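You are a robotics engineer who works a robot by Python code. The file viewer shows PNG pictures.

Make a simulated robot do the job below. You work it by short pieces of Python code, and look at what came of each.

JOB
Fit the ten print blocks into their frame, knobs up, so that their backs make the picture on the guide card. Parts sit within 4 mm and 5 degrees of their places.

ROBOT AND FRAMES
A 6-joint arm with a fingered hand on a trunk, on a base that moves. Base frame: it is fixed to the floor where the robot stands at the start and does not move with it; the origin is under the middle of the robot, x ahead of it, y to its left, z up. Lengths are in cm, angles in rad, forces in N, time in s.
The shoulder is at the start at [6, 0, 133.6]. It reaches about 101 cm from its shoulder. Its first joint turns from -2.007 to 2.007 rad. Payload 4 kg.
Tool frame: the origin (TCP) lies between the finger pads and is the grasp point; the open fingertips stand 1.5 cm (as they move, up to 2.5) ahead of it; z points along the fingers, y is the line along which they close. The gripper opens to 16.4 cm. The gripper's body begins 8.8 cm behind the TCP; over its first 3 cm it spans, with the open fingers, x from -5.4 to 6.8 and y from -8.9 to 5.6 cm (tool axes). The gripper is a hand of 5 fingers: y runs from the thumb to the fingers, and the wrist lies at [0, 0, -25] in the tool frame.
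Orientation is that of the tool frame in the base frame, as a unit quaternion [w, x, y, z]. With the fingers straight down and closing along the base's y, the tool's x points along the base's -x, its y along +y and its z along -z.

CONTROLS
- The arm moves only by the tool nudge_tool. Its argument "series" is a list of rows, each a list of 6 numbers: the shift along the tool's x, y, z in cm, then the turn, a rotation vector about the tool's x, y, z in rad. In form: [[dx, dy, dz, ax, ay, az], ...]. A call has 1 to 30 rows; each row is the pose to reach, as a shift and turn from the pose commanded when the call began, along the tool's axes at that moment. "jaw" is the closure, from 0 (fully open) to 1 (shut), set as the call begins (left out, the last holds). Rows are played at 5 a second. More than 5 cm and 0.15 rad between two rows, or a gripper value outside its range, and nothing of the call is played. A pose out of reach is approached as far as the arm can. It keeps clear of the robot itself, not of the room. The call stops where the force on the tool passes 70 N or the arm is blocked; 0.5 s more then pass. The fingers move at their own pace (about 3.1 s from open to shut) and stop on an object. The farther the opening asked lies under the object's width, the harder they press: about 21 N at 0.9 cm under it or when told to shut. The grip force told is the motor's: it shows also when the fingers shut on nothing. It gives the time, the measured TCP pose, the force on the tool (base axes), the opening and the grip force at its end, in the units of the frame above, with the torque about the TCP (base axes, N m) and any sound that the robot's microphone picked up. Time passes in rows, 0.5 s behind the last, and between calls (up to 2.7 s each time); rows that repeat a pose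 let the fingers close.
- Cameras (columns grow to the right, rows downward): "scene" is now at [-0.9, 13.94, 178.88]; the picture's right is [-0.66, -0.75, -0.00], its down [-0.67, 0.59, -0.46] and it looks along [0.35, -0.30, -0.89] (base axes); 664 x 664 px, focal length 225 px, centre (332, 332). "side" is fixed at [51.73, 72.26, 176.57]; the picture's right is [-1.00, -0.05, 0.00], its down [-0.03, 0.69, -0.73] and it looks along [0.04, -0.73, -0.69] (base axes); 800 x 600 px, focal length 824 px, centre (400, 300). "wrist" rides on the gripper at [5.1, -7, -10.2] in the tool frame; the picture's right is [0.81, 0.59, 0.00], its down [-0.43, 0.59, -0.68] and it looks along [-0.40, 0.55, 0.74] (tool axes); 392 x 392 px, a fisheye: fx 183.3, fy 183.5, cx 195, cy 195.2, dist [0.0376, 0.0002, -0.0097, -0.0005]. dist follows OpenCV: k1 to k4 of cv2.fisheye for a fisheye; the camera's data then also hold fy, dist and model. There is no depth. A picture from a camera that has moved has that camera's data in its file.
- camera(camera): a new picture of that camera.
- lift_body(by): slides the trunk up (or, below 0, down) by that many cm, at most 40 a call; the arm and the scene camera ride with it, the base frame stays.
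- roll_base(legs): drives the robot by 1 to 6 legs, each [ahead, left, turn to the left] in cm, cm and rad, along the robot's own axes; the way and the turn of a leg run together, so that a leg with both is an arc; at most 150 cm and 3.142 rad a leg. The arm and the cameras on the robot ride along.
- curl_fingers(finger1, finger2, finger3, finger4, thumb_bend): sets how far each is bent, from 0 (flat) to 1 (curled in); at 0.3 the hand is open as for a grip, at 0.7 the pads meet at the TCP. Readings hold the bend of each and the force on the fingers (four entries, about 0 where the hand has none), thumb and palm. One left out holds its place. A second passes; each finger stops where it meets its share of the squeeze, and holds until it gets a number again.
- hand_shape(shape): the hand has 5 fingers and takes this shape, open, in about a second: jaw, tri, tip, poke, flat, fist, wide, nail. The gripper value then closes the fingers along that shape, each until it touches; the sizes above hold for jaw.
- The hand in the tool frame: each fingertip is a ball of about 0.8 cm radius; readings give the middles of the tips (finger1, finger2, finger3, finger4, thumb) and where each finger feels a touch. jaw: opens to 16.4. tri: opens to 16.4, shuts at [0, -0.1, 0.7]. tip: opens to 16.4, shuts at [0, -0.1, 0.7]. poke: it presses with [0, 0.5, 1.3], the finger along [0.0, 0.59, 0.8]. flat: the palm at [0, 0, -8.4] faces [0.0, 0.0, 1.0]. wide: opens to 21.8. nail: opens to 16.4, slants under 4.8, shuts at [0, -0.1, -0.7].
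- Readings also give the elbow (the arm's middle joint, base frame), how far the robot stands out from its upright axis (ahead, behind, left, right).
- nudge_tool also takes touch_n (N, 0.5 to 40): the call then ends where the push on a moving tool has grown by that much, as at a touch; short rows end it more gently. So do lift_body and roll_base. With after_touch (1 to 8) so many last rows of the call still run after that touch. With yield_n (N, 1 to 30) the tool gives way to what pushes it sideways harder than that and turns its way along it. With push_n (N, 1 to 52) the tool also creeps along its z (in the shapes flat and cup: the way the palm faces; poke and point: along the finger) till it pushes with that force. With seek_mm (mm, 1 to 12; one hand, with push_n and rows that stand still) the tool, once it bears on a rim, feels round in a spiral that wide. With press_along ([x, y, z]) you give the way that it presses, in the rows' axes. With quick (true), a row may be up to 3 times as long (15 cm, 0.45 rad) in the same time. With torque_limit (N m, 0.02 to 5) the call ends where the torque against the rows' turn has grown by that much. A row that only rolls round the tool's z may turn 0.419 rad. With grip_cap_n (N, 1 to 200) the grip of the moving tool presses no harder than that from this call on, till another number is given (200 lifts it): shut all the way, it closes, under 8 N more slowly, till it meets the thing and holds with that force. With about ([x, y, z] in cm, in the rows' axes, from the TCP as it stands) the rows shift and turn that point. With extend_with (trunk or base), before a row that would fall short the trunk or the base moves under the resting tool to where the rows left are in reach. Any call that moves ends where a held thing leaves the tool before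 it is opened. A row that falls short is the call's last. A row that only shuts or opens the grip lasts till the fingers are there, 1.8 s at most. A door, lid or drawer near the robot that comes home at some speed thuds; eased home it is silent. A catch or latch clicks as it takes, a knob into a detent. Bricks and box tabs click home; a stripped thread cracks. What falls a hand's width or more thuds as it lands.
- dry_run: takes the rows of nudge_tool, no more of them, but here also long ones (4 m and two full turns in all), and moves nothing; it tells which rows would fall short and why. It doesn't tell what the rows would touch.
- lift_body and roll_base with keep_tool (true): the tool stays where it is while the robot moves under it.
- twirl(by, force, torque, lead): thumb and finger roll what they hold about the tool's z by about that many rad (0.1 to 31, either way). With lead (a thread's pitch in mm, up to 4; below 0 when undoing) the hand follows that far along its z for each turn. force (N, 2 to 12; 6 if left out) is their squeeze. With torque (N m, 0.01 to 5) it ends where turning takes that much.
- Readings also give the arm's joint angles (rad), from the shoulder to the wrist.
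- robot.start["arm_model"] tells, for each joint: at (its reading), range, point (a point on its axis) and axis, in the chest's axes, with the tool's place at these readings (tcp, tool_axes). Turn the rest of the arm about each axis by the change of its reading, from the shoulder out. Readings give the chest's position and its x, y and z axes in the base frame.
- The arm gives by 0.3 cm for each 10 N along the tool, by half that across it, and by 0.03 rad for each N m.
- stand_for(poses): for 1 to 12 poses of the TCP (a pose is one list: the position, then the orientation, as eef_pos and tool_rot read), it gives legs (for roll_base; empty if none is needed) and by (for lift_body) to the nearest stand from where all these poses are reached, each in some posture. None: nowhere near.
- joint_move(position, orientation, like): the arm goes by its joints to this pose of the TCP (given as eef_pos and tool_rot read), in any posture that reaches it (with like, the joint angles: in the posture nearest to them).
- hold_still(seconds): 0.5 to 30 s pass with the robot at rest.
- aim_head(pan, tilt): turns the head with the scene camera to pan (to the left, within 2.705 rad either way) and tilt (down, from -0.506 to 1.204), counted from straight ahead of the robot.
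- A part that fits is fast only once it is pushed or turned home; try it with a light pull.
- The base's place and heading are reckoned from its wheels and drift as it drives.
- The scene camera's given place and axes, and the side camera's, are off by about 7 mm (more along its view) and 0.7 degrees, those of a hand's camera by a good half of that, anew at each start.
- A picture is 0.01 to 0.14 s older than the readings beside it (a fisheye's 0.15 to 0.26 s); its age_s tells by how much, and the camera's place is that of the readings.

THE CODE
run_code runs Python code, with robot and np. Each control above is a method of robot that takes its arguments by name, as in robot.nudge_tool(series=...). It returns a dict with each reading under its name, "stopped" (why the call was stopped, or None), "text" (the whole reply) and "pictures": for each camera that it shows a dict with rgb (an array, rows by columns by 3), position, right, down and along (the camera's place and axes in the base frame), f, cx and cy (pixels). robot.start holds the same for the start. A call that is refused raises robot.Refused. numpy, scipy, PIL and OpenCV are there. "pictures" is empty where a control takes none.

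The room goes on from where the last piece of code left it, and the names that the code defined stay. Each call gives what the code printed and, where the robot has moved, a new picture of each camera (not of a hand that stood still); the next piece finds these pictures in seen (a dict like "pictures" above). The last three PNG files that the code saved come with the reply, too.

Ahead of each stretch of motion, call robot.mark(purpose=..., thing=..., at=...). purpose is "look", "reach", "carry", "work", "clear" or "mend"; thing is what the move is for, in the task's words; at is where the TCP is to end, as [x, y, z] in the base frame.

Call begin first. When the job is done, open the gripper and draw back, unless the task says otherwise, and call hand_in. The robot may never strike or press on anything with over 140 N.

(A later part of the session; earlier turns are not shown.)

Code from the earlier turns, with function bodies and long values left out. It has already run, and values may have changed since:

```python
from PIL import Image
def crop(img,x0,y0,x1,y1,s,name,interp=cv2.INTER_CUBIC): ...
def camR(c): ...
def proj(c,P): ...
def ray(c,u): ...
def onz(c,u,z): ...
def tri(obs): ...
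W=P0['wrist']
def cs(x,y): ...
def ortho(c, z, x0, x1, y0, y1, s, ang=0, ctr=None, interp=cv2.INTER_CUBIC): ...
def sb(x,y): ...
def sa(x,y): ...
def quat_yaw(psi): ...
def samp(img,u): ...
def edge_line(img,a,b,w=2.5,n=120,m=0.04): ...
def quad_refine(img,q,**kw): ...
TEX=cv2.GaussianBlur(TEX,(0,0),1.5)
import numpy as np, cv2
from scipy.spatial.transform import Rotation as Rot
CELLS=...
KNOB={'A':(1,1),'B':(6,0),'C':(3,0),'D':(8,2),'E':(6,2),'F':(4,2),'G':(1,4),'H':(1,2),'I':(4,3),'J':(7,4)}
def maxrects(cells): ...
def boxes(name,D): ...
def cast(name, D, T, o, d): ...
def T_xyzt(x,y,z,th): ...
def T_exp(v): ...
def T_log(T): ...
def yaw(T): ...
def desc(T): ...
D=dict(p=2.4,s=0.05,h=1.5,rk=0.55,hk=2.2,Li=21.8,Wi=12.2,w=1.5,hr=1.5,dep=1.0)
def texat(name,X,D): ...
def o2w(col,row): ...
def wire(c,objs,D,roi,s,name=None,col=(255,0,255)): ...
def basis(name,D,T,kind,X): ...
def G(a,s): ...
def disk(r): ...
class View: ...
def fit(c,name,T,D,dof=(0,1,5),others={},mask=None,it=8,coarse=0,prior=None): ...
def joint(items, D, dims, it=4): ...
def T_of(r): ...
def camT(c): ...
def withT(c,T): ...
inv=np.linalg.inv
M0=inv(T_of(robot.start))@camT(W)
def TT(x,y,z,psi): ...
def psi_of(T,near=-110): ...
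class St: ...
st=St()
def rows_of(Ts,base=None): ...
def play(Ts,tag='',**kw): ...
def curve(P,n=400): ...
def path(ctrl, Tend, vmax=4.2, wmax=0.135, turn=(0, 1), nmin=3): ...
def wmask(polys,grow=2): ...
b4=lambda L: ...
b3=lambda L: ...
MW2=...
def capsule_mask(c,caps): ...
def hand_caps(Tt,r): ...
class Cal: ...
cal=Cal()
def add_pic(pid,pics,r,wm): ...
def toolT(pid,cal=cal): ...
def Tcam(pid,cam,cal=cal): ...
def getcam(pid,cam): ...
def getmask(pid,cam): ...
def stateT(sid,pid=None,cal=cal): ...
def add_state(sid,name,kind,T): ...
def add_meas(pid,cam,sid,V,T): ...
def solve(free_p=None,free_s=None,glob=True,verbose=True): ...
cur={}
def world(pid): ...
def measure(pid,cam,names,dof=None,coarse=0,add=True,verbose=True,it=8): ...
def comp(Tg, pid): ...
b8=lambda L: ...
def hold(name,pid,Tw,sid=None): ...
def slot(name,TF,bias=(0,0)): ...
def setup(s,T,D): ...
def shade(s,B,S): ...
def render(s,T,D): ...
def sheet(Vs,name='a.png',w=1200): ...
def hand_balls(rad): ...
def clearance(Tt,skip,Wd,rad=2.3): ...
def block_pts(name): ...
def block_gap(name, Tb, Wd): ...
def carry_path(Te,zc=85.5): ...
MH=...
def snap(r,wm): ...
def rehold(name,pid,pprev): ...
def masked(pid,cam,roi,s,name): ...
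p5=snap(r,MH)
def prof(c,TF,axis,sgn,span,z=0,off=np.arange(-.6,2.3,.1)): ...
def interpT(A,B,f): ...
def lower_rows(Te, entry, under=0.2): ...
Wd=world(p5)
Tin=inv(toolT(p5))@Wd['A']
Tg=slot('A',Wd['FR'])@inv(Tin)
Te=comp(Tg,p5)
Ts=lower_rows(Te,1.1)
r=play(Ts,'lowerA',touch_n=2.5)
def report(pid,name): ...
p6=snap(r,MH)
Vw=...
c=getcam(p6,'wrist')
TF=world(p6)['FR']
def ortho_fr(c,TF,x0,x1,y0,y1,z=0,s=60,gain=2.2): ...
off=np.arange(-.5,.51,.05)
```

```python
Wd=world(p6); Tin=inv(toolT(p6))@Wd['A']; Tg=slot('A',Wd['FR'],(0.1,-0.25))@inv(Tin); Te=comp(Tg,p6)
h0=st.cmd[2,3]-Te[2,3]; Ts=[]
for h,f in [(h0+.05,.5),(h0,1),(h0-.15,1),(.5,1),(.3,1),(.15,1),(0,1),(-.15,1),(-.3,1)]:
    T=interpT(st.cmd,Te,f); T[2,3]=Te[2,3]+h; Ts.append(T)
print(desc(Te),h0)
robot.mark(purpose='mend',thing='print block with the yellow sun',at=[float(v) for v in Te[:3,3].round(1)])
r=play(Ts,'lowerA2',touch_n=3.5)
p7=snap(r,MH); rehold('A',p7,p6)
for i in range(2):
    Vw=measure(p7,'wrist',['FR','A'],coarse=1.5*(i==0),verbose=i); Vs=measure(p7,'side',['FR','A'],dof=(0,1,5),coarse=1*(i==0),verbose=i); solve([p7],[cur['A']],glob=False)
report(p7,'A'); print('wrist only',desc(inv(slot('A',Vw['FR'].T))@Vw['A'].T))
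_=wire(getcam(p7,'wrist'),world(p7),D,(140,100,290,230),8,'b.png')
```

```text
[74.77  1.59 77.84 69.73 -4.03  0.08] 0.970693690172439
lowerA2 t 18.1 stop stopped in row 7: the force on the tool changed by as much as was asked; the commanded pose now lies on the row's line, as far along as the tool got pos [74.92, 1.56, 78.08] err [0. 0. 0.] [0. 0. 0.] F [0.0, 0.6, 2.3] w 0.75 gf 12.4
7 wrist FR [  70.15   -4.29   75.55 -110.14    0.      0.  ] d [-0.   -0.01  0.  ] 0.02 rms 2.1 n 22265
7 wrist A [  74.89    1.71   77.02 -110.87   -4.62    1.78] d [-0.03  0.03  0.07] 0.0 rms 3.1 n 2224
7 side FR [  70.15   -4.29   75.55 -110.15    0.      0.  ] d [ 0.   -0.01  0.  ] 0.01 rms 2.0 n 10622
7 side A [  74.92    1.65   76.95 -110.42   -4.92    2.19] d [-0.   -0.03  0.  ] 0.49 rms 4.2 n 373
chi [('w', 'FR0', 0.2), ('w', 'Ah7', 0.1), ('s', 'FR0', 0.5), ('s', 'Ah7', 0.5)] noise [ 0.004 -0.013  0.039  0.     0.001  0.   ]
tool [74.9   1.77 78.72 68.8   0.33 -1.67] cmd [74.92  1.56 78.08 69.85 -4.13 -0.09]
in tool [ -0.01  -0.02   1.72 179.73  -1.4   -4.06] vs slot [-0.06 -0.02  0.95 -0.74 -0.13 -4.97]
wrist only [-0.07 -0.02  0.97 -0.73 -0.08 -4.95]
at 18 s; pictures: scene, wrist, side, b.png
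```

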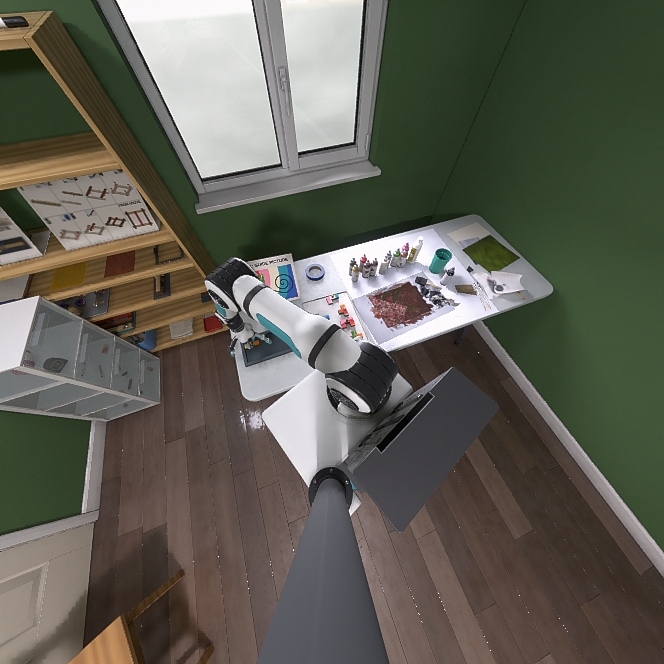

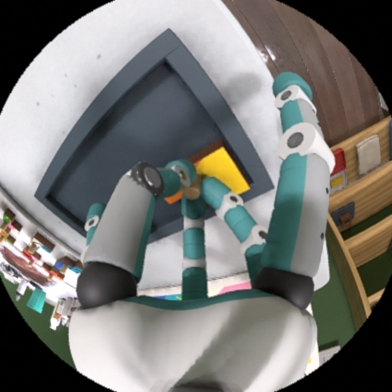

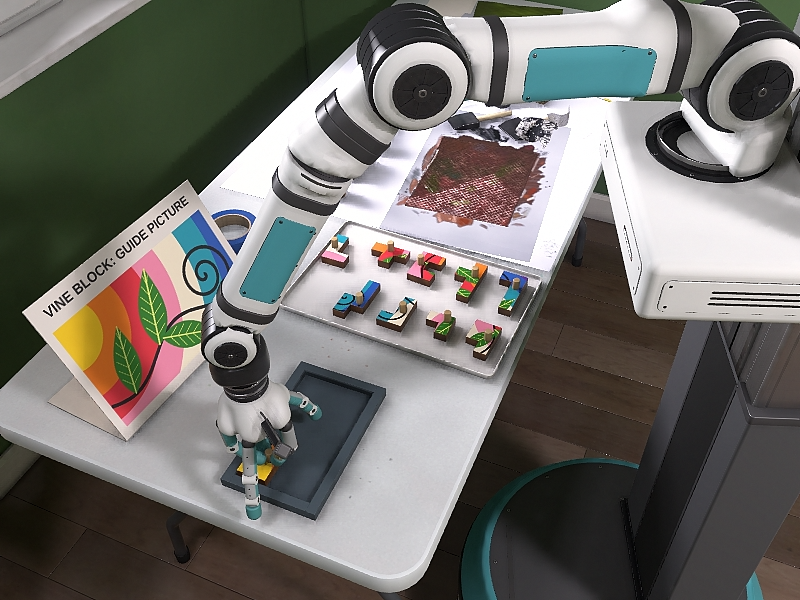

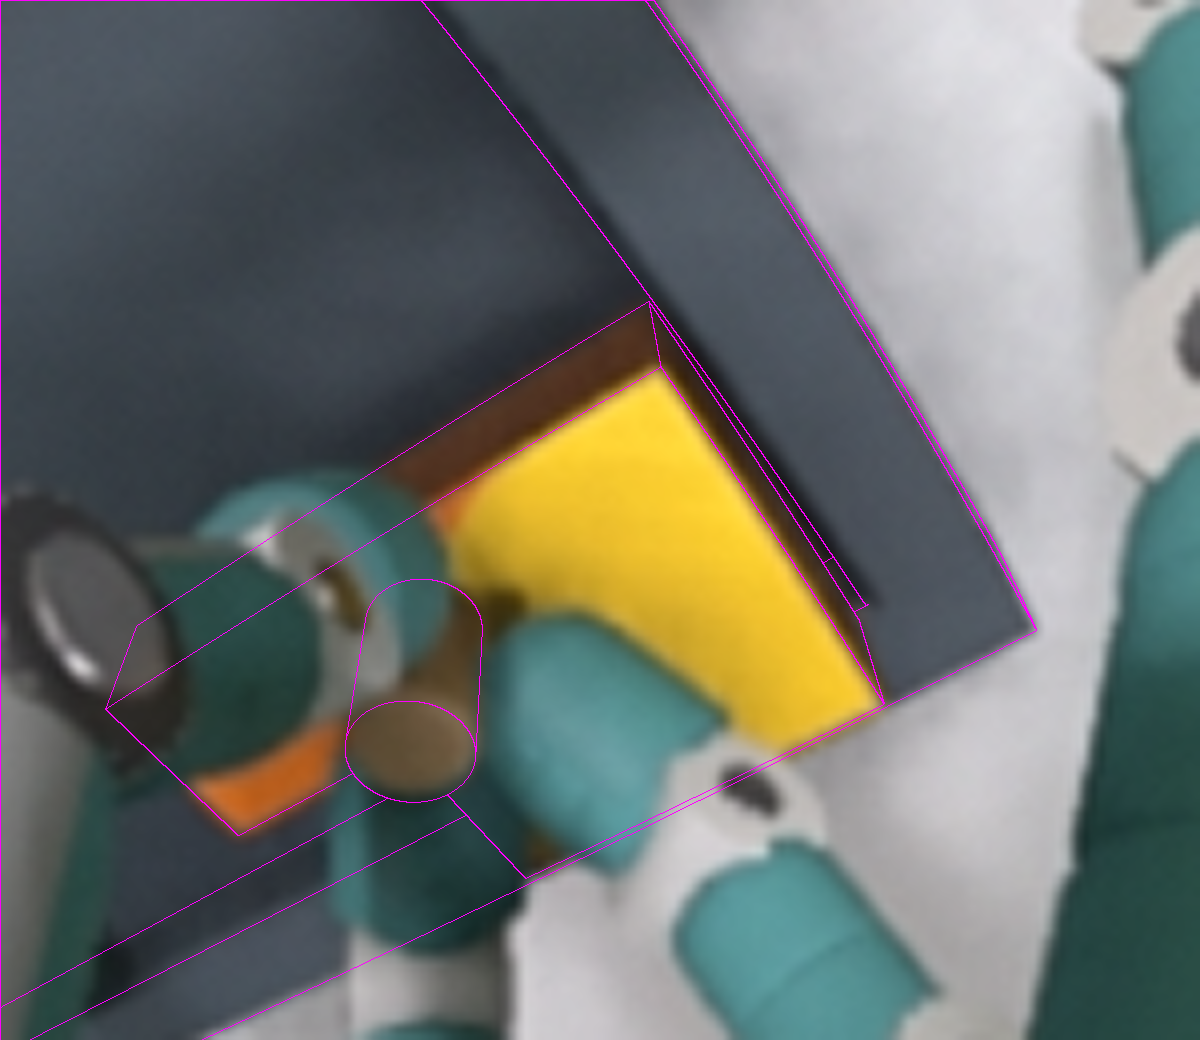

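```python
def drop_pic(pid):
    cal.meas=[m for m in cal.meas if m['pid']!=pid]; cal.pic.pop(pid); cal.noise.pop(pid)
drop_pic(p7); cal.state.pop('Ah7'); cur['A']='Ah6'
p7=snap(r,MH); rehold('A',p7,p6)
for i in range(2):
    Vw=measure(p7,'wrist',['FR','A'],coarse=1.5*(i==0),verbose=i); Vs=measure(p7,'side',['FR','A'],dof=(0,1,5),coarse=1*(i==0),verbose=i); solve([p7],[cur['A']],glob=False)
report(p7,'A'); print('wrist only',desc(inv(slot('A',Vw['FR'].T))@Vw['A'].T), cal.sd[('s',cur['A'])].round(3))
_=wire(getcam(p7,'wrist'),world(p7),D,(140,100,290,230),8,'b.png'); crop(seen['wrist']['rgb'],140,100,290,230,8,'a.png'); _=wire(getcam(p7,'side'),world(p7),D,(210,420,310,520),10,'c.png')
```

```text
7 wrist FR [  70.16   -4.28   75.55 -110.21    0.      0.  ] d [0.01 0.   0.  ] -0.05 rms 2.1 n 22800
7 wrist A [  74.78    1.56   76.25 -110.68   -0.11    0.3 ] d [ 0.01 -0.02 -0.03] -0.03 rms 3.2 n 2173
7 side FR [  70.15   -4.29   75.55 -110.16    0.      0.  ] d [ 0.   -0.01  0.  ] -0.0 rms 2.0 n 11045
7 side A [  74.8     1.59   76.27 -110.67    0.03   -0.  ] d [ 0.02  0.01 -0.  ] -0.02 rms 3.9 n 370
chi [('w', 'FR0', 0.2), ('w', 'Ah7', 0.2), ('s', 'FR0', 0.5), ('s', 'Ah7', 0.4)] noise [ 0.009  0.014 -0.024  0.    -0.     0.   ]
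tool [74.87  1.62 78.02 69.68 -4.29 -0.19] cmd [74.92  1.56 78.08 69.85 -4.13 -0.09]
in tool [  -0.03    0.07    1.77 -179.73   -1.4    -4.14] vs slot [ 0.11 -0.06  0.2  -0.52 -0.27 -0.18]
wrist only [ 0.12 -0.08  0.19 -0.48 -0.24 -0.21] [0.012 0.014 0.025 0.005 0.005 0.002]
at 18 s; pictures: b.png, a.png, c.png
```

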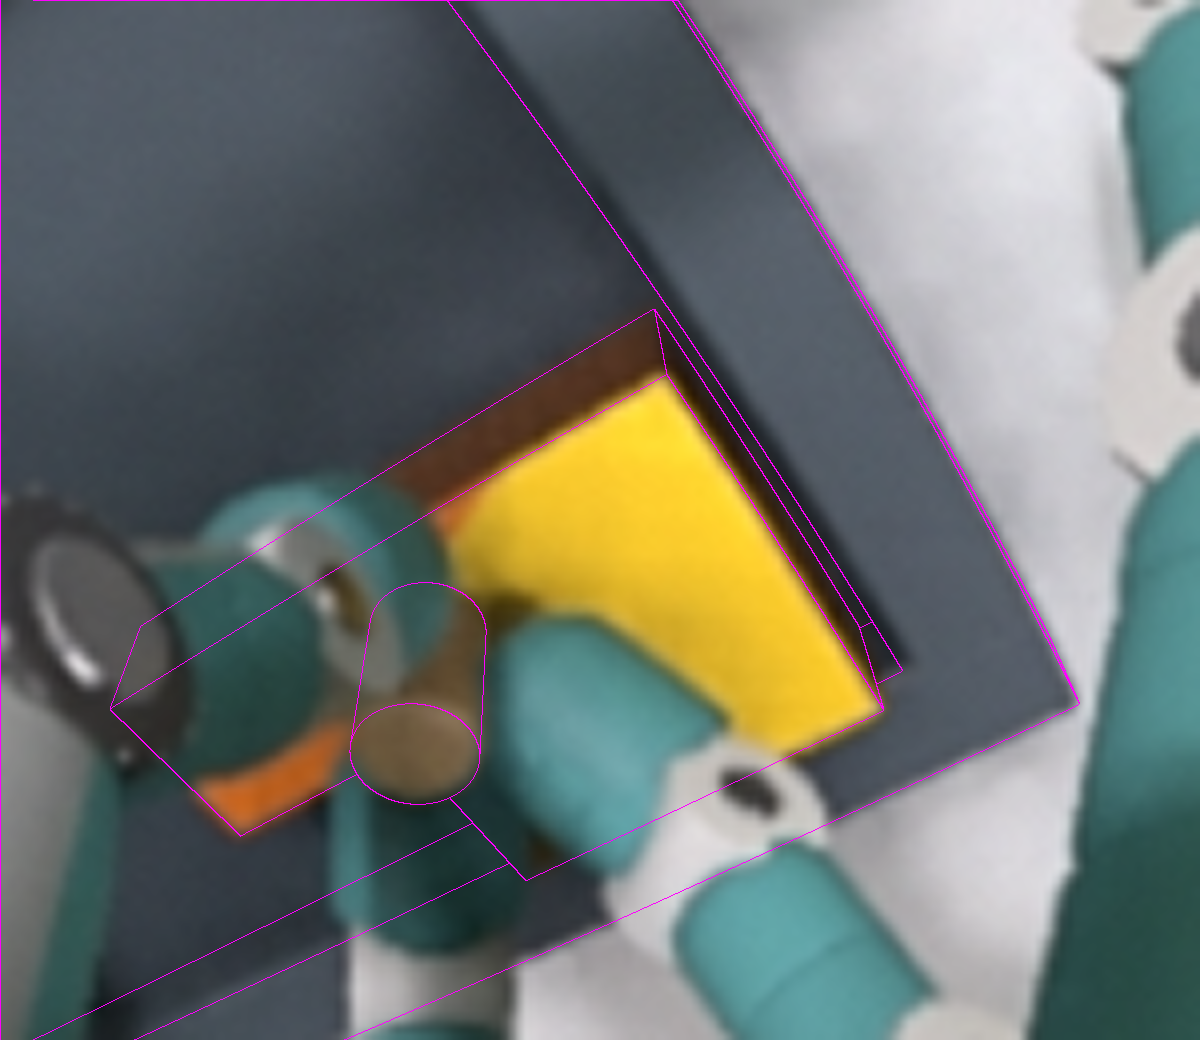

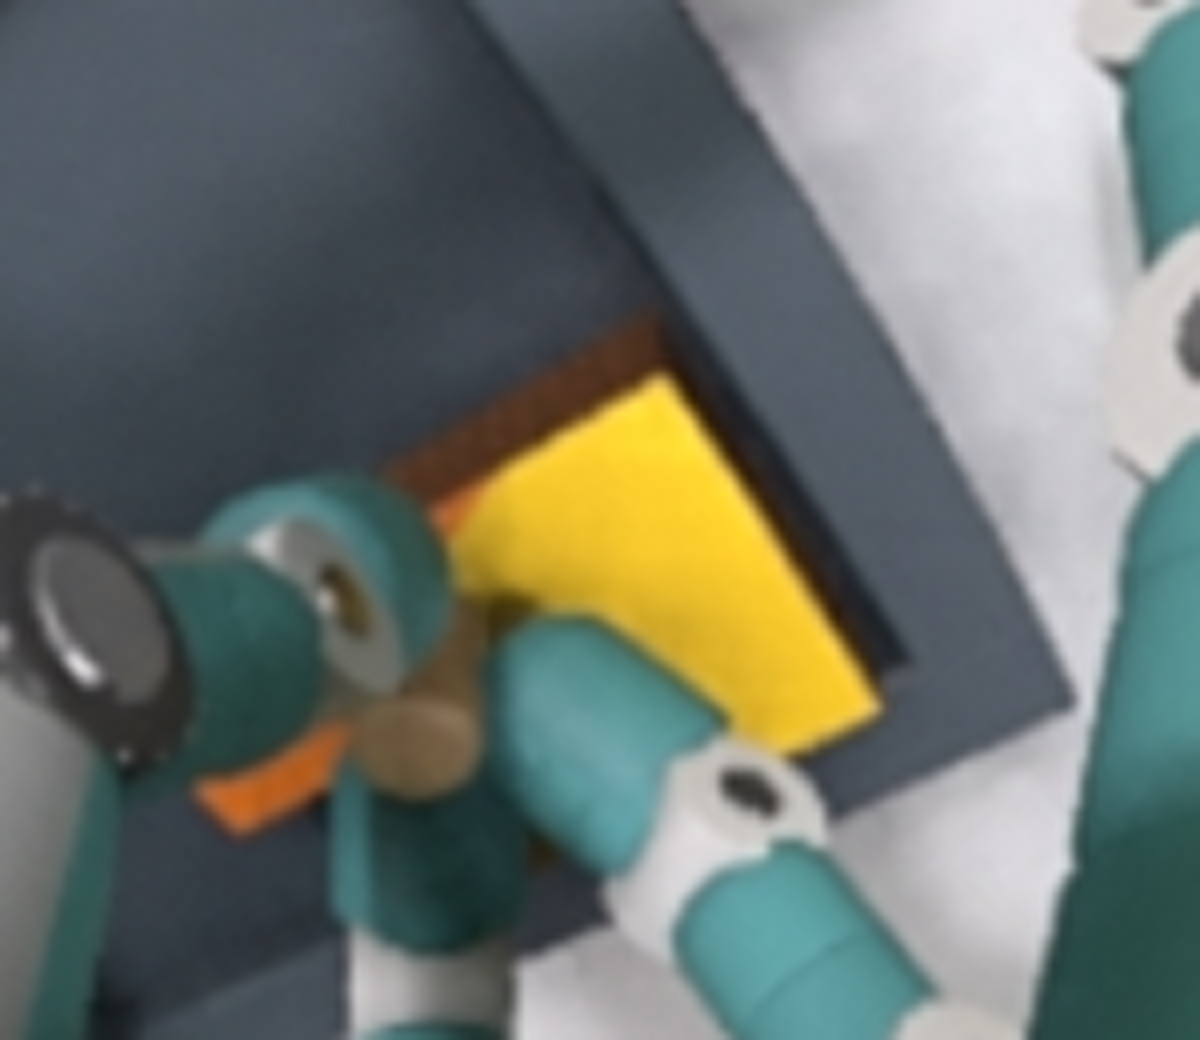

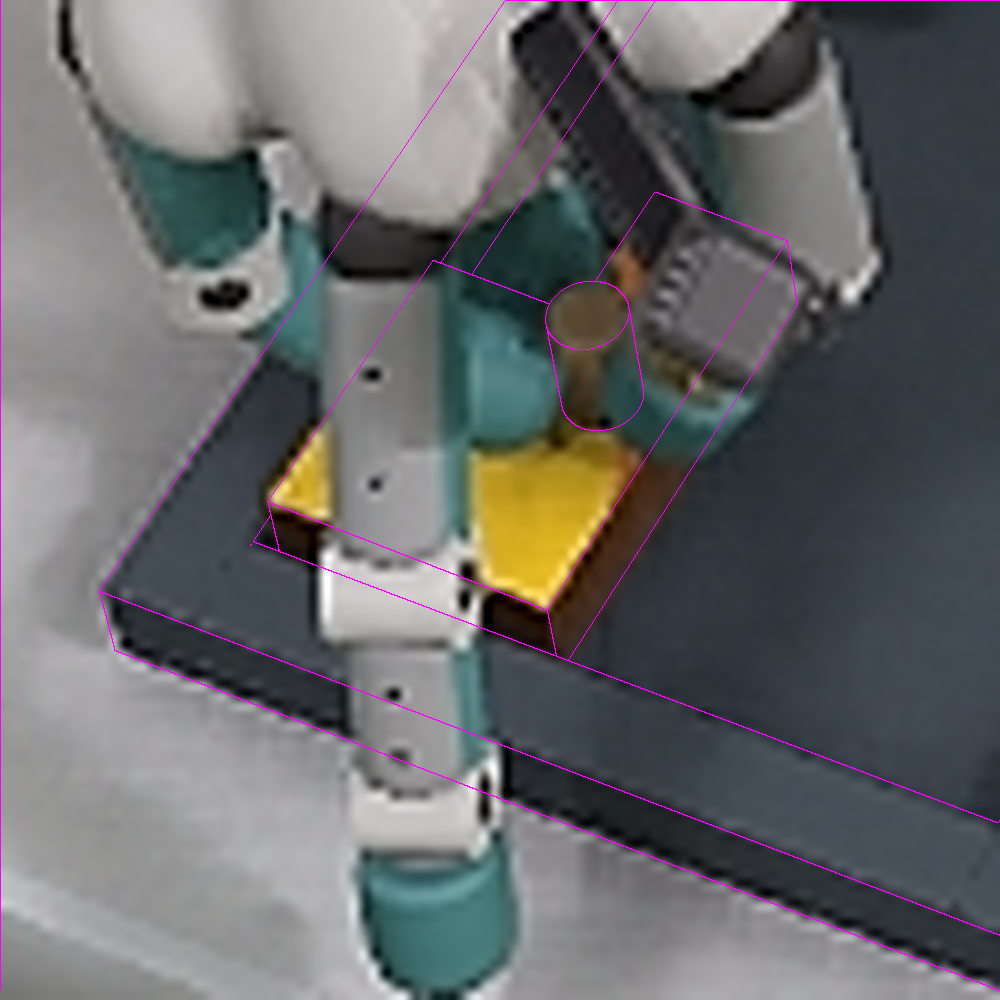

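```python
TEX0=TEX.copy()
def gam(c,g): return {**c,'rgb':(255*(c['rgb']/255.)**g).astype(np.float32)}
sids={2:'A1',3:'A1',4:'Ah4',5:'Ah5',6:'Ah6',7:'Ah7'}
for g in (1,1.5,2.2):
    TEX=(255*(TEX0/255)**g).astype(np.float32); print('gamma',g)
    for pid,k in [(2,'A'),(2,'B'),(2,'D'),(3,'C'),(4,'A'),(5,'A'),(7,'A'),(7,'FR')]:
        cur['A']=sids[pid]; c0=getcam(pid,'wrist'); Wd=world(pid)
        T,V=fit(gam(c0,g),k,Wd[k],D,dof=range(6),others=Wd,mask=getmask(pid,'wrist'),it=12)
        e=(255*(np.clip(V.syn,0,255)/255)**(1/g)-255*(np.clip(V.img,0,255)/255)**(1/g))[V.reg]
        print(pid,k,desc(T),'dz',round(T[2,3]-Wd[k][2,3],3),'e',np.abs(e).mean().round(2),V.sd[:3].round(3))
TEX=TEX0.copy(); cur['A']='Ah7'
for pid in (3,4,5,6,7): print(pid,desc(inv(toolT(pid))@stateT(sids[pid],pid)))
```

```text
gamma 1
2 A [ 70.81 -41.93  75.74 -19.14   0.07   0.39] dz 0.03 e 3.97 [0.004 0.004 0.014]
2 B [  70.51  -48.03   75.77 -110.5    -0.93   -0.48] dz 0.055 e 5.29 [0.003 0.005 0.013]
2 D [ 64.55 -32.92  75.71 157.4   -0.26   0.25] dz -0.0 e 2.18 [0.003 0.005 0.011]
3 C [ 59.91 -47.4   75.7  159.58   0.48   0.  ] dz -0.011 e 3.35 [0.003 0.002 0.009]
4 A [ 70.87 -41.8   75.73 -18.99   0.7    0.29] dz -0.006 e 2.92 [0.005 0.01  0.015]
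5 A [  74.51    2.04   78.55 -110.41    0.59   -1.71] dz 0.031 e 4.61 [0.005 0.014 0.022]
7 A [  74.78    1.56   76.25 -110.74   -0.16    0.37] dz -0.004 e 4.58 [0.005 0.011 0.019]
7 FR [  70.15   -4.28   75.54 -110.18   -0.12    0.06] dz -0.008 e 2.48 [0.001 0.002 0.002]
gamma 1.5
2 A [ 70.83 -41.92  75.73 -19.2    0.23   0.59] dz 0.019 e 4.22 [0.004 0.004 0.014]
2 B [  70.52  -48.04   75.75 -110.59    0.13   -0.56] dz 0.038 e 5.82 [0.003 0.005 0.013]
2 D [ 64.55 -32.94  75.75 157.42  -0.16   0.42] dz 0.038 e 2.25 [0.003 0.005 0.011]
3 C [ 59.91 -47.41  75.71 159.48   0.22  -0.31] dz -0.005 e 3.42 [0.003 0.002 0.009]
4 A [ 70.86 -41.82  75.76 -18.95   1.05   0.28] dz 0.029 e 3.16 [0.005 0.01  0.016]
5 A [  74.51    2.03   78.54 -110.53    0.55   -1.78] dz 0.02 e 4.86 [0.004 0.011 0.017]
7 A [  74.79    1.55   76.24 -110.79    0.23   -0.02] dz -0.01 e 4.9 [0.003 0.01  0.016]
7 FR [  70.16   -4.27   75.56 -110.19   -0.08    0.03] dz 0.009 e 2.67 [0.001 0.002 0.002]
gamma 2.2
2 A [ 70.85 -41.91  75.7  -19.23   0.66   0.75] dz -0.013 e 4.7 [0.005 0.004 0.016]
2 B [  70.54  -48.05   75.68 -110.81    0.79    0.07] dz -0.03 e 7.3 [0.003 0.006 0.013]
2 D [ 64.55 -32.96  75.78 157.44  -0.21   0.66] dz 0.071 e 3.0 [0.004 0.005 0.012]
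3 C [ 59.9  -47.41  75.7  159.37  -0.41  -0.59] dz -0.011 e 3.89 [0.003 0.002 0.01 ]
4 A [ 70.85 -41.84  75.8  -18.81   1.49   0.28] dz 0.061 e 5.0 [0.007 0.015 0.021]
5 A [  74.55    2.     78.46 -110.69    0.34   -1.69] dz -0.058 e 5.72 [0.005 0.011 0.016]
7 A [  74.84    1.49   76.11 -110.83   -0.08    0.05] dz -0.142 e 5.95 [0.004 0.01  0.018]
7 FR [  70.16   -4.26   75.59 -110.19   -0.11    0.09] dz 0.033 e 3.65 [0.001 0.002 0.002]
3 [ -0.02  -0.07   2.08 178.97   0.28  -0.04]
4 [ -0.04   0.09   1.89 178.86  -0.35   0.22]
5 [ -0.     0.05   1.8  179.23  -1.61   1.05]
6 [ -0.01  -0.02   1.71 179.71  -1.47  -3.97]
7 [  -0.03    0.07    1.77 -179.73   -1.4    -4.14]
at 18 s; pictures: none, as the robot has not moved
```

```python
D['dep']=0.9
Wd=world(p7); Tin=inv(toolT(p7))@Wd['A']; Tb=slot('A',Wd['FR'],(-0.07,0.05))
Te=st.cmd.copy(); dR=Rot.from_euler('z',yaw(Tb)-yaw(Wd['A'])).as_matrix(); Te[:3,:3]=dR@Te[:3,:3]; Te[:2,3]+=Tb[:2,3]-Wd['A'][:2,3]; Te[2,3]+=0.08
T1=interpT(st.cmd,Te,.5); T1[2,3]=Te[2,3]+.04
robot.mark(purpose='carry',thing='print block with the yellow sun',at=[float(v) for v in Te[:3,3].round(1)])
r=play([T1,Te],'slideA')
```

```text
slideA t 19.7 stop None pos [74.97, 1.57, 78.1] err [-0.11 -0.13 -0.06] [-0.05  0.1  -0.04] F [-1.0, 0.2, -0.2] w 0.75 gf 12.1
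at 20 s; pictures: scene, wrist, side
```

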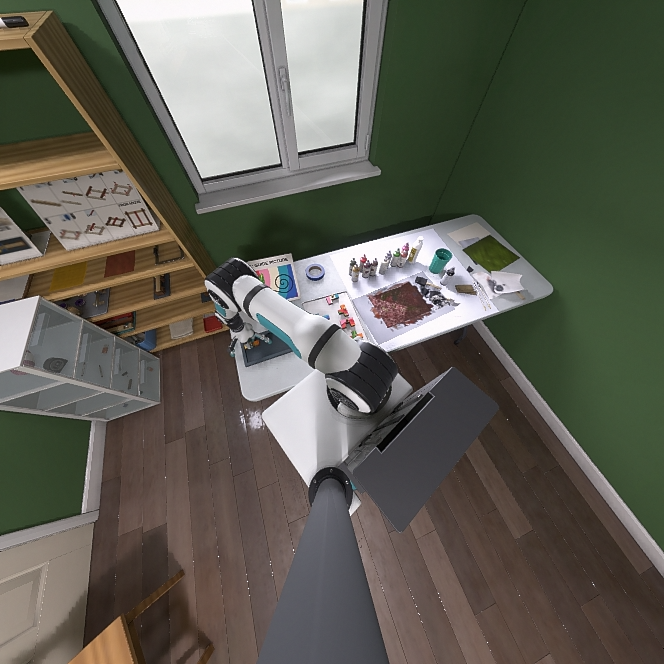

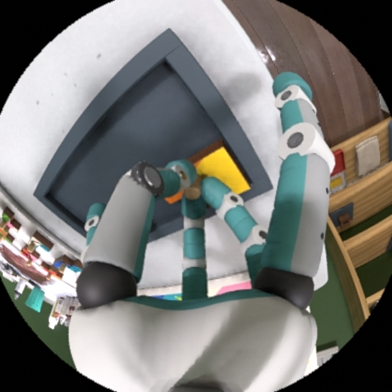

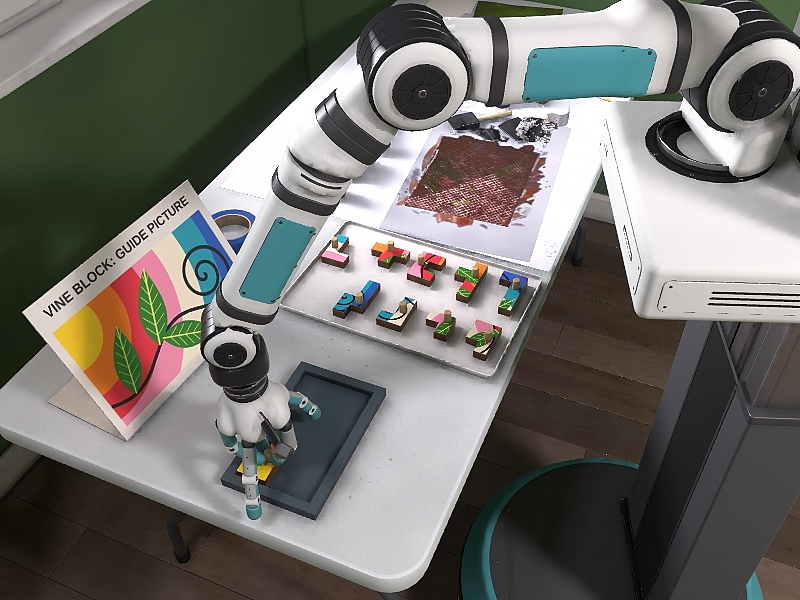

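```python
def look_held(name,r,extra=(),wm=None,glob=False):
    pp=max(cal.pic); pid=snap(r,MH if wm is None else wm); rehold(name,pid,pp); names=['FR',*extra,name]
    for i in range(2):
        Vw=measure(pid,'wrist',names,coarse=1.5*(i==0),verbose=False); Vs=measure(pid,'side',['FR',name],dof=(0,1,5),coarse=1*(i==0),verbose=False)
        solve([pid],[cur[name]],glob=False)
    if glob: solve()
    report(pid,name); print('wrist only',desc(inv(slot(name,Vw['FR'].T))@Vw[name].T),'sd',cal.sd[('s',cur[name])].round(3),'n',Vw[name].n,Vs[name].n)
    return pid,Vw,Vs
p8,Vw,Vs=look_held('A',r)
from scipy.optimize import linprog
OWN={c:k for k,v in CELLS.items() for c in v}
def pairs_axis(ax):
    P=set()
    for (c,rw),k in OWN.items():
        hi=OWN.get((c+1,rw) if ax==0 else (c,rw-1),'W'); lo=OWN.get((c-1,rw) if ax==0 else (c,rw+1),'W')
        if hi!=k: P.add((k,hi))
        if lo!=k: P.add((lo,k))
    return P   # (lower, upper) along +X or +Y
PAX=[pairs_axis(0),pairs_axis(1)]; L='ABCDEFGHIJ'
def lp(order,ax,fixed={},gw=.09,g=.15,cap=.5,slack=.03):
    n=10; ix={k:i for i,k in enumerate(L)}; A=[];b=[]
    def add(d,v):
        row=np.zeros(4*n+1)
        for j,cf in d: row[j]+=cf
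        A.append(row); b.append(v)
    for lo,hi in PAX[ax]:
        gg=gw if 'W' in(lo,hi) else g
        if not all(k in fixed or k=='W' for k in (lo,hi)): add([(ix[k],s) for k,s in((lo,1),(hi,-1)) if k!='W'],gg-slack)
        if lo!='W' and (hi=='W' or order.index(hi)<order.index(lo)): add([(2*n+ix[lo],1)]+([(ix[hi],-1)] if hi!='W' else []),gg)
        if hi!='W' and (lo=='W' or order.index(lo)<order.index(hi)): add([(n+ix[hi],-1)]+([(ix[lo],1)] if lo!='W' else []),gg)
    for k in L:
        if k in fixed: continue
        i=ix[k]; add([(3*n+i,1),(2*n+i,-1),(n+i,1)],0); add([(4*n,1),(3*n+i,-1)],0)
    c=np.zeros(4*n+1); c[3*n:4*n]=-1; c[4*n]=-6
    bd=[(fixed[k],fixed[k]) if k in fixed else (-.2,.2) for k in L]+[(-2,2)]*(2*n)+[(0,cap)]*n+[(None,None)]
    s=linprog(c,np.array(A),np.array(b),bounds=bd)
    if not s.success: return -1e3,None,None
    return -s.fun,dict(zip(L,s.x[:n].round(2))),dict(zip(L,s.x[3*n:4*n].round(2)))
def score(o): return sum(lp(o,ax,{'A':v})[0] for ax,v in((0,-.06),(1,.05)))
rng=np.random.default_rng(1); res={}
for rep in range(6):
    o='A'+''.join(rng.permutation(list(L[1:]))); sc=score(o)
    for it in range(120):
        l=list(o); i,j=rng.integers(1,10,2); l.insert(j,l.pop(i)); o2=''.join(l); s2=score(o2)
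        if s2>=sc-1e-9: o,sc=o2,s2
    res[o]=sc
for o in list(res)+['ACHGIJDBEF','AHGCFIBEJD','AHGCBFIEDJ']:
    print(o,round(score(o),2))
    for ax,v in((0,-.06),(1,.05)):
        _,x,pl=lp(o,ax,{'A':v}); print('   ',' '.join(f'{k}:{x[k]:+.2f}/{pl[k]:.2f}' for k in o))
```

```text
chi [('w', 'FR0', 0.2), ('w', 'Ah8', 0.1), ('s', 'FR0', 0.5), ('s', 'Ah8', 0.3)] noise [ 0.085  0.101 -0.026 -0.     0.    -0.   ]
tool [74.92  1.67 78.05 70.23 -4.34 -0.32] cmd [75.08  1.7  78.16 70.37 -4.13 -0.12]
in tool [  0.01   0.04   1.72 179.88  -1.94  -3.44] vs slot [ 0.01 -0.05  0.08  0.37  0.16  0.53]
wrist only [ 0.   -0.05  0.06  0.33  0.08  0.54] sd [0.012 0.015 0.025 0.005 0.005 0.002] n 2205 358
AGJICHDFEB 11.7
    A:-0.06/0.50 G:+0.06/0.50 J:+0.06/0.50 I:-0.06/0.30 C:-0.18/0.50 H:-0.06/0.30 D:+0.06/0.50 F:-0.18/0.50 E:+0.18/0.42 B:+0.18/0.50
    A:+0.05/0.50 G:-0.06/0.50 J:-0.06/0.50 I:-0.06/0.50 C:+0.06/0.19 H:+0.17/0.41 D:-0.18/0.30 F:-0.18/0.42 E:-0.18/0.50 B:+0.06/0.42
AJDCHGEBFI 11.81
    A:-0.06/0.50 J:+0.06/0.50 D:+0.06/0.50 C:-0.18/0.50 H:+0.06/0.50 G:-0.06/0.30 E:+0.18/0.50 B:+0.18/0.50 F:+0.20/0.42 I:+0.18/0.42
    A:+0.05/0.50 J:-0.06/0.50 D:-0.18/0.30 C:+0.06/0.19 H:+0.17/0.50 G:-0.06/0.41 E:-0.18/0.50 B:+0.06/0.42 F:+0.18/0.50 I:+0.20/0.41
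AJDEIBFGCH 11.9
    A:-0.06/0.50 J:+0.06/0.50 D:+0.06/0.50 E:+0.18/0.50 I:+0.18/0.50 B:+0.18/0.50 F:+0.20/0.50 G:+0.06/0.42 C:-0.18/0.50 H:-0.06/0.30
    A:+0.05/0.50 J:-0.06/0.50 D:-0.18/0.30 E:-0.18/0.50 I:-0.06/0.50 B:+0.06/0.42 F:-0.18/0.42 G:-0.06/0.50 C:+0.06/0.19 H:+0.17/0.41
ACGBFHIEDJ 11.57
    A:-0.06/0.50 C:-0.18/0.50 G:+0.06/0.50 B:-0.06/0.50 F:+0.06/0.42 H:-0.06/0.30 I:-0.06/0.50 E:-0.06/0.50 D:-0.18/0.30 J:+0.06/0.30
    A:+0.05/0.50 C:+0.06/0.19 G:-0.06/0.50 B:+0.06/0.50 F:+0.18/0.50 H:+0.17/0.41 I:+0.20/0.41 E:+0.18/0.50 D:+0.06/0.50 J:-0.06/0.30
AJDEIBCGFH 11.9
    A:-0.06/0.50 J:+0.06/0.50 D:+0.06/0.50 E:+0.18/0.50 I:+0.18/0.50 B:+0.18/0.50 C:-0.18/0.50 G:+0.06/0.42 F:+0.20/0.50 H:-0.06/0.30
    A:+0.05/0.50 J:-0.06/0.50 D:-0.18/0.30 E:-0.18/0.50 I:-0.06/0.50 B:+0.06/0.42 C:+0.06/0.19 G:-0.06/0.50 F:+0.18/0.42 H:+0.17/0.41
ACJDBGIEFH 11.62
    A:-0.06/0.50 C:-0.18/0.50 J:+0.06/0.50 D:+0.06/0.50 B:-0.06/0.50 G:+0.06/0.50 I:-0.06/0.30 E:+0.18/0.42 F:+0.06/0.42 H:-0.06/0.30
    A:+0.05/0.50 C:+0.06/0.19 J:-0.06/0.50 D:-0.18/0.30 B:+0.06/0.50 G:-0.06/0.50 I:-0.06/0.50 E:+0.18/0.42 F:+0.18/0.42 H:+0.17/0.41
ACHGIJDBEF 11.09
    A:-0.06/0.50 C:-0.18/0.50 H:+0.06/0.50 G:-0.06/0.30 I:-0.18/0.50 J:+0.06/0.42 D:+0.06/0.50 B:+0.06/0.50 E:+0.18/0.30 F:-0.06/0.30
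    A:+0.05/0.50 C:+0.06/0.19 H:+0.17/0.50 G:-0.06/0.41 I:-0.05/0.41 J:-0.06/0.19 D:-0.18/0.30 B:+0.06/0.50 E:+0.18/0.42 F:+0.18/0.41
AHGCFIBEJD 11.25
    A:-0.06/0.50 H:+0.06/0.50 G:-0.06/0.30 C:-0.18/0.50 F:-0.06/0.50 I:-0.18/0.50 B:-0.18/0.50 E:-0.18/0.50 J:+0.06/0.42 D:+0.06/0.42
    A:+0.05/0.50 H:+0.05/0.50 G:-0.06/0.29 C:+0.06/0.19 F:+0.05/0.50 I:+0.17/0.29 B:+0.06/0.19 E:+0.18/0.50 J:-0.06/0.41 D:+0.06/0.30
AHGCBFIEDJ 10.93
    A:-0.06/0.50 H:+0.02/0.50 G:-0.06/0.26 C:-0.18/0.50 B:-0.02/0.50 F:-0.10/0.26 I:-0.18/0.50 E:-0.14/0.50 D:-0.14/0.26 J:+0.06/0.38
    A:+0.05/0.50 H:+0.05/0.50 G:-0.06/0.29 C:+0.06/0.19 B:+0.06/0.50 F:+0.18/0.50 I:+0.06/0.29 E:+0.18/0.50 D:+0.06/0.50 J:-0.06/0.30
at 20 s; pictures: none, as the robot has not moved
```

```python
robot.mark(purpose='clear',thing='print block with the yellow sun',at=[75.0,1.6,84.0])
r=play([st.cmd.copy()],'openA',jaw=0.86); print(r['fingertips'],r['finger forces'])
```

```text
openA t 21.4 stop None pos [74.99, 1.63, 78.04] err [-0.09 -0.07 -0.12] [-0.14  0.03 -0.1 ] F [0.3, -0.8, -0.3] w 2.28 gf 0.1
[[11.22, -3.57, -1.0], [1.12, 1.59, 0.71], [-1.06, 1.56, 0.55], [-11.19, -3.69, -1.08], [0.04, -1.96, 0.75]] [0.0, 0.1, 0.0, 0.1, 0.0, 0.1]
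at 21 s; pictures: scene, wrist, side
```

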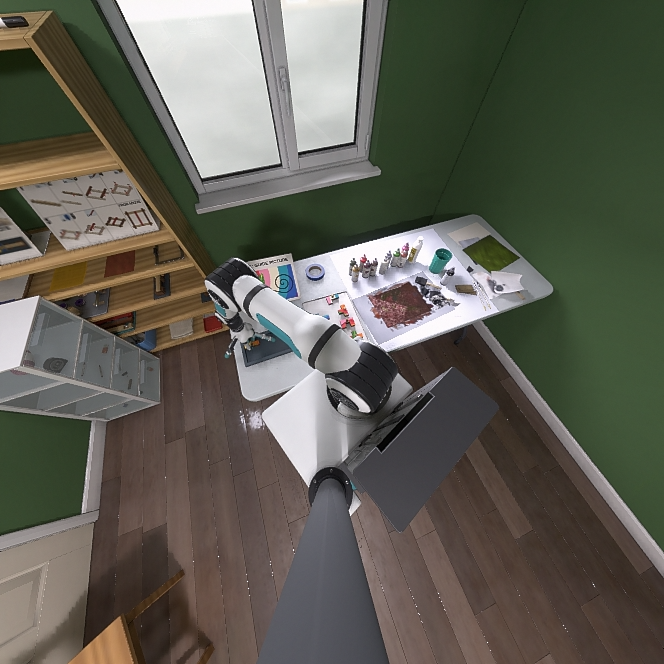

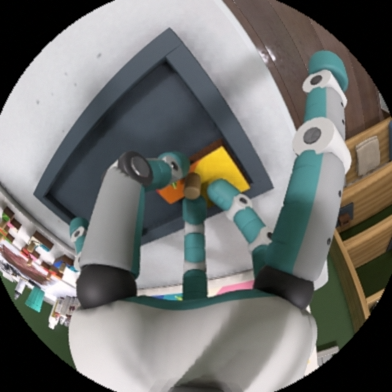

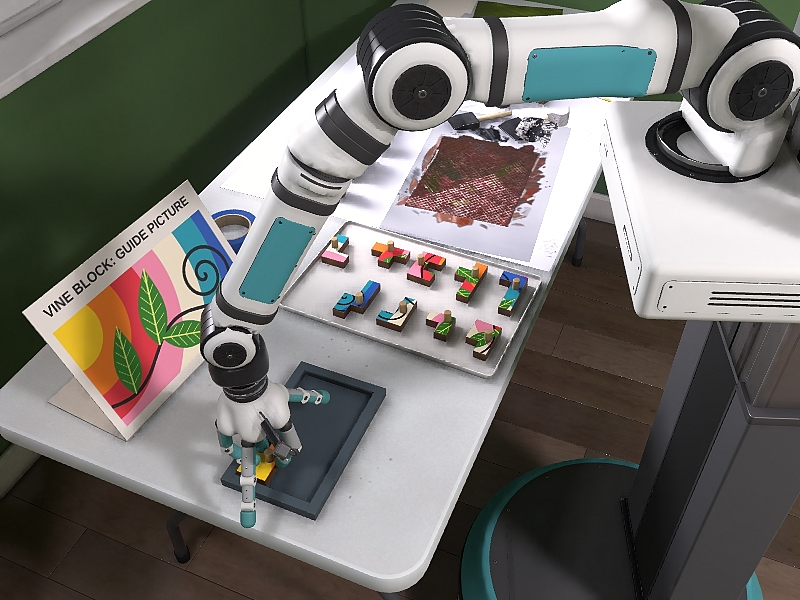

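```python
MR=MW2|wmask([b8([(480,400),(450,300),(380,260),(250,250),(150,260),(-60,230),(-300,500),(0,800),(130,600),(300,560),(420,520)]),b8([(430,600),(480,590),(600,600),(620,700),(420,700)]),b8([(600,520),(650,460),(740,450),(850,540),(960,680),(1100,900),(900,1000),(700,720)]),[(68,225),(78,215),(88,220),(85,260),(75,255)]],grow=2)
def set_down(name,r):
    pp=max(cal.pic); Tw=stateT(cur[name],pp); pid=snap(r,MR); cal.noise[pid]=T_log(inv(cal.pic[pid]['T'])@toolT(pp))
    sid=f'{name}s{pid}'; add_state(sid,name,'set',Tw); cur[name]=sid
    for i in range(2):
        Vw=measure(pid,'wrist',['FR',name],verbose=False); Vs=measure(pid,'side',['FR'],verbose=False); solve([pid],[sid],glob=False)
    report(pid,name); return pid,Vw
p9,Vw=set_down('A',r); solve()
_=masked(p9,'wrist',(100,100,300,260),5,'a.png')
def hand_balls(rad):
    B=[]
    for a in np.radians([55,125,-90]):
        e=np.array([np.cos(a),np.sin(a)])
        for dr,z in [(0,.7),(.8,-.05),(1.6,-.8),(2.4,-2.4),(3.3,-4.2)]: B.append([*(e*(rad+dr)),z,.85])
    for sx in (1,-1):
        for p in [(11.2,-3.7,-.95),(10.7,-3.5,-.45),(10.05,-3.2,.05),(9.5,-3.05,.3),(8.85,-2.85,.55),(8.6,-2.8,-1.3),(8,-2.6,-3.5)]: B.append([sx*p[0],p[1],p[2],.9])
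    B+=[[0,0,-11,6.5],[5.1,-7,-11.5,3]]
    return np.array(B)
def outline(name):
    kc,kr=KNOB[name]; S_=set(CELLS[name]); P=[];N=[]
    for c,rw in S_:
        for dc,dr in((1,0),(-1,0),(0,1),(0,-1)):
            if (c+dc,rw+dr) in S_: continue
            n=np.array([dc,-dr,0.]); t=np.array([-n[1],n[0],0])
            for f in np.linspace(-1.05,1.05,8): P.append(np.array([(c-kc)*2.4,-(rw-kr)*2.4,0])+n*1.125+t*f); N.append(n)
    return np.array(P),np.array(N)
Rh=dict(fingertips=[[8.9,-2.85,.5],[.8,.9,.65],[-.8,1.1,.7],[-8.9,-2.85,.5],[0,-1.1,.65]],elbow=[53,-6,139])
def vis_err(name,Tb,Tt):
    P,N=outline(name); H=np.diag([1,1,1/.3**2,1/.05**2,1/.05**2,10.]); cw=withT(W,Tt@M0@T_exp(cal.mount)); cs_=getcam(2,'side')
    for c,m in((cw,MH),(cs_,capsule_mask(cs_,hand_caps(Tt,Rh)))):
        ol=(inv(Tb)@np.r_[c['position'],1])[:3]; fc=((ol-P)*N).sum(1)>0
        Q=np.r_[P,P[fc]-[0,0,1.6]]; Tn=np.r_[N,N[fc]][:,[1,0,2]]*[-1,1,0]
        pj=lambda Q,T:proj(c,Q@T[:3,:3].T+T[:3,3]); u=pj(Q,Tb); t=pj(Q+.01*Tn,Tb)-u; n=t[:,::-1]*[1,-1]/np.linalg.norm(t,axis=1)[:,None]
        ui=np.round(u).astype(int).clip(0,np.array(m.shape[::-1])-1); ok=~m[ui[:,1],ui[:,0]]
        J=np.stack([((pj(Q,Tb@T_exp(np.eye(6)[i]*1e-4))-u)*n).sum(1)/1e-4 for i in range(6)],1)[ok]; H+=J.T@J/.6**2
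    Cv=inv(H); e=0
    for p in P[::4]-[0,0,1.6]:
        J=np.array([[1,0,0,0,p[2],-p[1]],[0,1,0,-p[2],0,p[0]]]); e=max(e,np.sqrt(np.diag(J@Cv@J.T)).max())
    return e
Wd=world(p9); TF=Wd['FR']; PSIS=np.arange(-245,81,5)
VE={k:{p:vis_err(k,slot(k,TF)@T_xyzt(0,0,1.9,0),TT(*(slot(k,TF)[:3,3]+[0,0,3.7]),p)) for p in PSIS} for k in L}
def q7(x,y,psi): return np.arctan2(y+12,x-20)-np.radians(psi)-1.571
def options(k,placed,intray,Wd):
    Wp={j:slot(j,Wd['FR']) for j in placed}; Wt={j:Wd[j] for j in intray}; Ts=slot(k,Wd['FR']); dl=np.degrees(yaw(Ts)-yaw(Wd[k])); dl=(dl+180)%360-180; out=[]
    for d in ([dl] if abs(dl)<150 else [dl,dl-360*np.sign(dl)]):
        for p in PSIS:
            pk=p-d
            if abs(q7(*Ts[:2,3],p))>2.8 or abs(q7(*Wd[k][:2,3],pk))>2.8: continue
            c1=clearance(TT(*(Wd[k][:3,3]+[0,0,1.9]),pk),k,Wt,2.35)[0]; c2=clearance(TT(*(Ts[:3,3]+[0,0,1.75]),p),k,Wp,2.0)[0]
            if c1>.6 and c2>.3: out.append((round(pk),int(p),c1,c2,round(VE[k][p],3)))
    return out
def plan(order,placed,psi0,Wd):
    best={psi0:(0,[])}; placed=list(placed); tray=list(order)
    for k in order:
        op=options(k,placed,tray,Wd); nb={}
        for o in op:
            c,pth=min((v[0]+abs(o[0]-q)/100+max(abs(o[0]-q)-70,0)/50,v[1]) for q,v in best.items())
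            c+=o[4]*60+.3*max(0,1-o[3])+.2*max(0,1.5-o[2])
            if o[1] not in nb or c<nb[o[1]][0]: nb[o[1]]=(c,pth+[(k,)+o])
        if not nb: return 1e3,[k]
        best=nb; placed.append(k); tray.remove(k)
    return min(best.values())
def score(o): return sum(lp(o,ax,{'A':v})[0] for ax,v in((0,0.),(1,-.04)))
res={}
for rep in range(10):
    o='A'+''.join(rng.permutation(list(L[1:]))); sc=score(o)
    for it in range(100):
        l=list(o); i,j=rng.integers(1,10,2); l.insert(j,l.pop(i)); o2=''.join(l); s2=score(o2)
        if s2>=sc-1e-9: o,sc=o2,s2
    res[o]=sc
for o in list(res)+['ACHGIJDBEF','AHGCFIBEJD','ACHGJDEBFI','ACHGBDJEFI']:
    c,pth=plan(o[1:],'A',-110,Wd); print(o,round(score(o),2),round(c,1),[(p[0],p[1],p[2]) for p in pth] if c<999 else pth)
```

```text
chi [('w', 'FR0', 0.2), ('w', 'As9', 0.2), ('s', 'FR0', 0.5)] noise [ 0.026  0.095 -0.014  0.     0.    -0.   ]
tool [74.93  1.63 78.05 70.22 -4.39 -0.32] cmd [75.08  1.7  78.16 70.37 -4.13 -0.12]
in tool [ -0.03   0.05   1.8  179.38  -1.79  -4.02] vs slot [ 0.09 -0.03  0.    0.87  0.    0.  ]
cost 187.5 n 64 side [-0.457  0.154  0.444 -0.001 -0.     0.001] 
 mount [ 0.028 -0.281 -0.368  0.002  0.006  0.005] [0.048 0.05  0.053 0.001 0.001 0.001] z {'tray': 75.73, 'fr': 75.56} [0.07 0.07]
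AJGCBIFEHD 11.98 15.2 [('J', -192, -190), ('G', -199, -15), ('C', -35, 55), ('B', 35, 35), ('I', 35, -140), ('F', -111, -200), ('E', -152, -240), ('H', -208, -25), ('D', -37, 55)]
AJCIHFBEDG 12.06 15.6 [('J', -107, -105), ('C', -105, -15), ('I', 0, -175), ('H', -168, 15), ('F', 39, -50), ('B', -50, -50), ('E', -27, -115), ('D', -117, -25), ('G', -24, -200)]
ACJDEIBFGH 12.42 16.3 [('C', -110, -20), ('J', -22, -20), ('D', -52, 40), ('E', -12, -100), ('I', -145, 40), ('B', 5, 5), ('F', 39, -50), ('G', -19, -195), ('H', -193, -10)]
ACJIHFBEGD 12.06 16.0 [('C', -105, -15), ('J', -17, -15), ('I', 0, -175), ('H', -168, 15), ('F', 39, -50), ('B', -50, -50), ('E', -17, -105), ('G', -54, -230), ('D', -232, -140)]
AGCJDEBFIH 12.3 15.5 [('G', -54, -230), ('C', -285, -195), ('J', -197, -195), ('D', -197, -105), ('E', -112, -200), ('B', -190, -190), ('F', -121, -210), ('I', -210, -25), ('H', -23, -200)]
AGCJIHFBED 12.16 16.0 [('G', -54, -230), ('C', -285, -195), ('J', -197, -195), ('I', -205, -20), ('H', -18, -195), ('F', -116, -205), ('B', -195, -195), ('E', -152, -240), ('D', -252, -160)]
AJDICBFEGH 12.08 16.7 [('J', -107, -105), ('D', -62, 30), ('I', 35, -140), ('C', -135, -45), ('B', 25, 25), ('F', 39, -50), ('E', -17, -105), ('G', -54, -230), ('H', -203, -20)]
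ACHJIFBGED 12.06 15.1 [('C', -110, -20), ('H', -18, -195), ('J', -192, -190), ('I', -160, 25), ('F', 39, -50), ('B', -50, -50), ('G', -24, -200), ('E', -152, -240), ('D', -252, -160)]
AJCDEIFGHB 12.24 15.4 [('J', -142, -140), ('C', -140, -50), ('D', -52, 40), ('E', -12, -100), ('I', -145, 40), ('F', 39, -50), ('G', -19, -195), ('H', -193, -10), ('B', -10, -10)]
AJDEIBGFHC 12.42 15.3 [('J', -157, -155), ('D', -157, -65), ('E', -112, -200), ('I', -200, -15), ('B', -5, -5), ('G', -14, -190), ('F', -116, -205), ('H', -203, -20), ('C', -35, 55)]
ACHGIJDBEF 11.52 15.0 [('C', -110, -20), ('H', -18, -195), ('G', -184, 0), ('I', 0, -175), ('J', -192, -190), ('D', -157, -65), ('B', -45, -45), ('E', -12, -100), ('F', -111, -200)]
AHGCFIBEJD 11.5 15.4 [('H', -168, 15), ('G', -24, -200), ('C', -215, -125), ('F', -126, -215), ('I', -210, -25), ('B', -25, -25), ('E', -27, -115), ('J', -182, -180), ('D', -177, -85)]
ACHGJDEBFI 12.24 15.2 [('C', -110, -20), ('H', -18, -195), ('G', -194, -10), ('J', -17, -15), ('D', -52, 40), ('E', 38, -50), ('B', -50, -50), ('F', -111, -200), ('I', -200, -15)]
ACHGBDJEFI 11.02 15.0 [('C', -110, -20), ('H', -18, -195), ('G', -194, -10), ('B', -15, -15), ('D', -52, 40), ('J', -7, -5), ('E', -7, -95), ('F', -111, -200), ('I', -200, -15)]
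at 21 s; pictures: a.png
```

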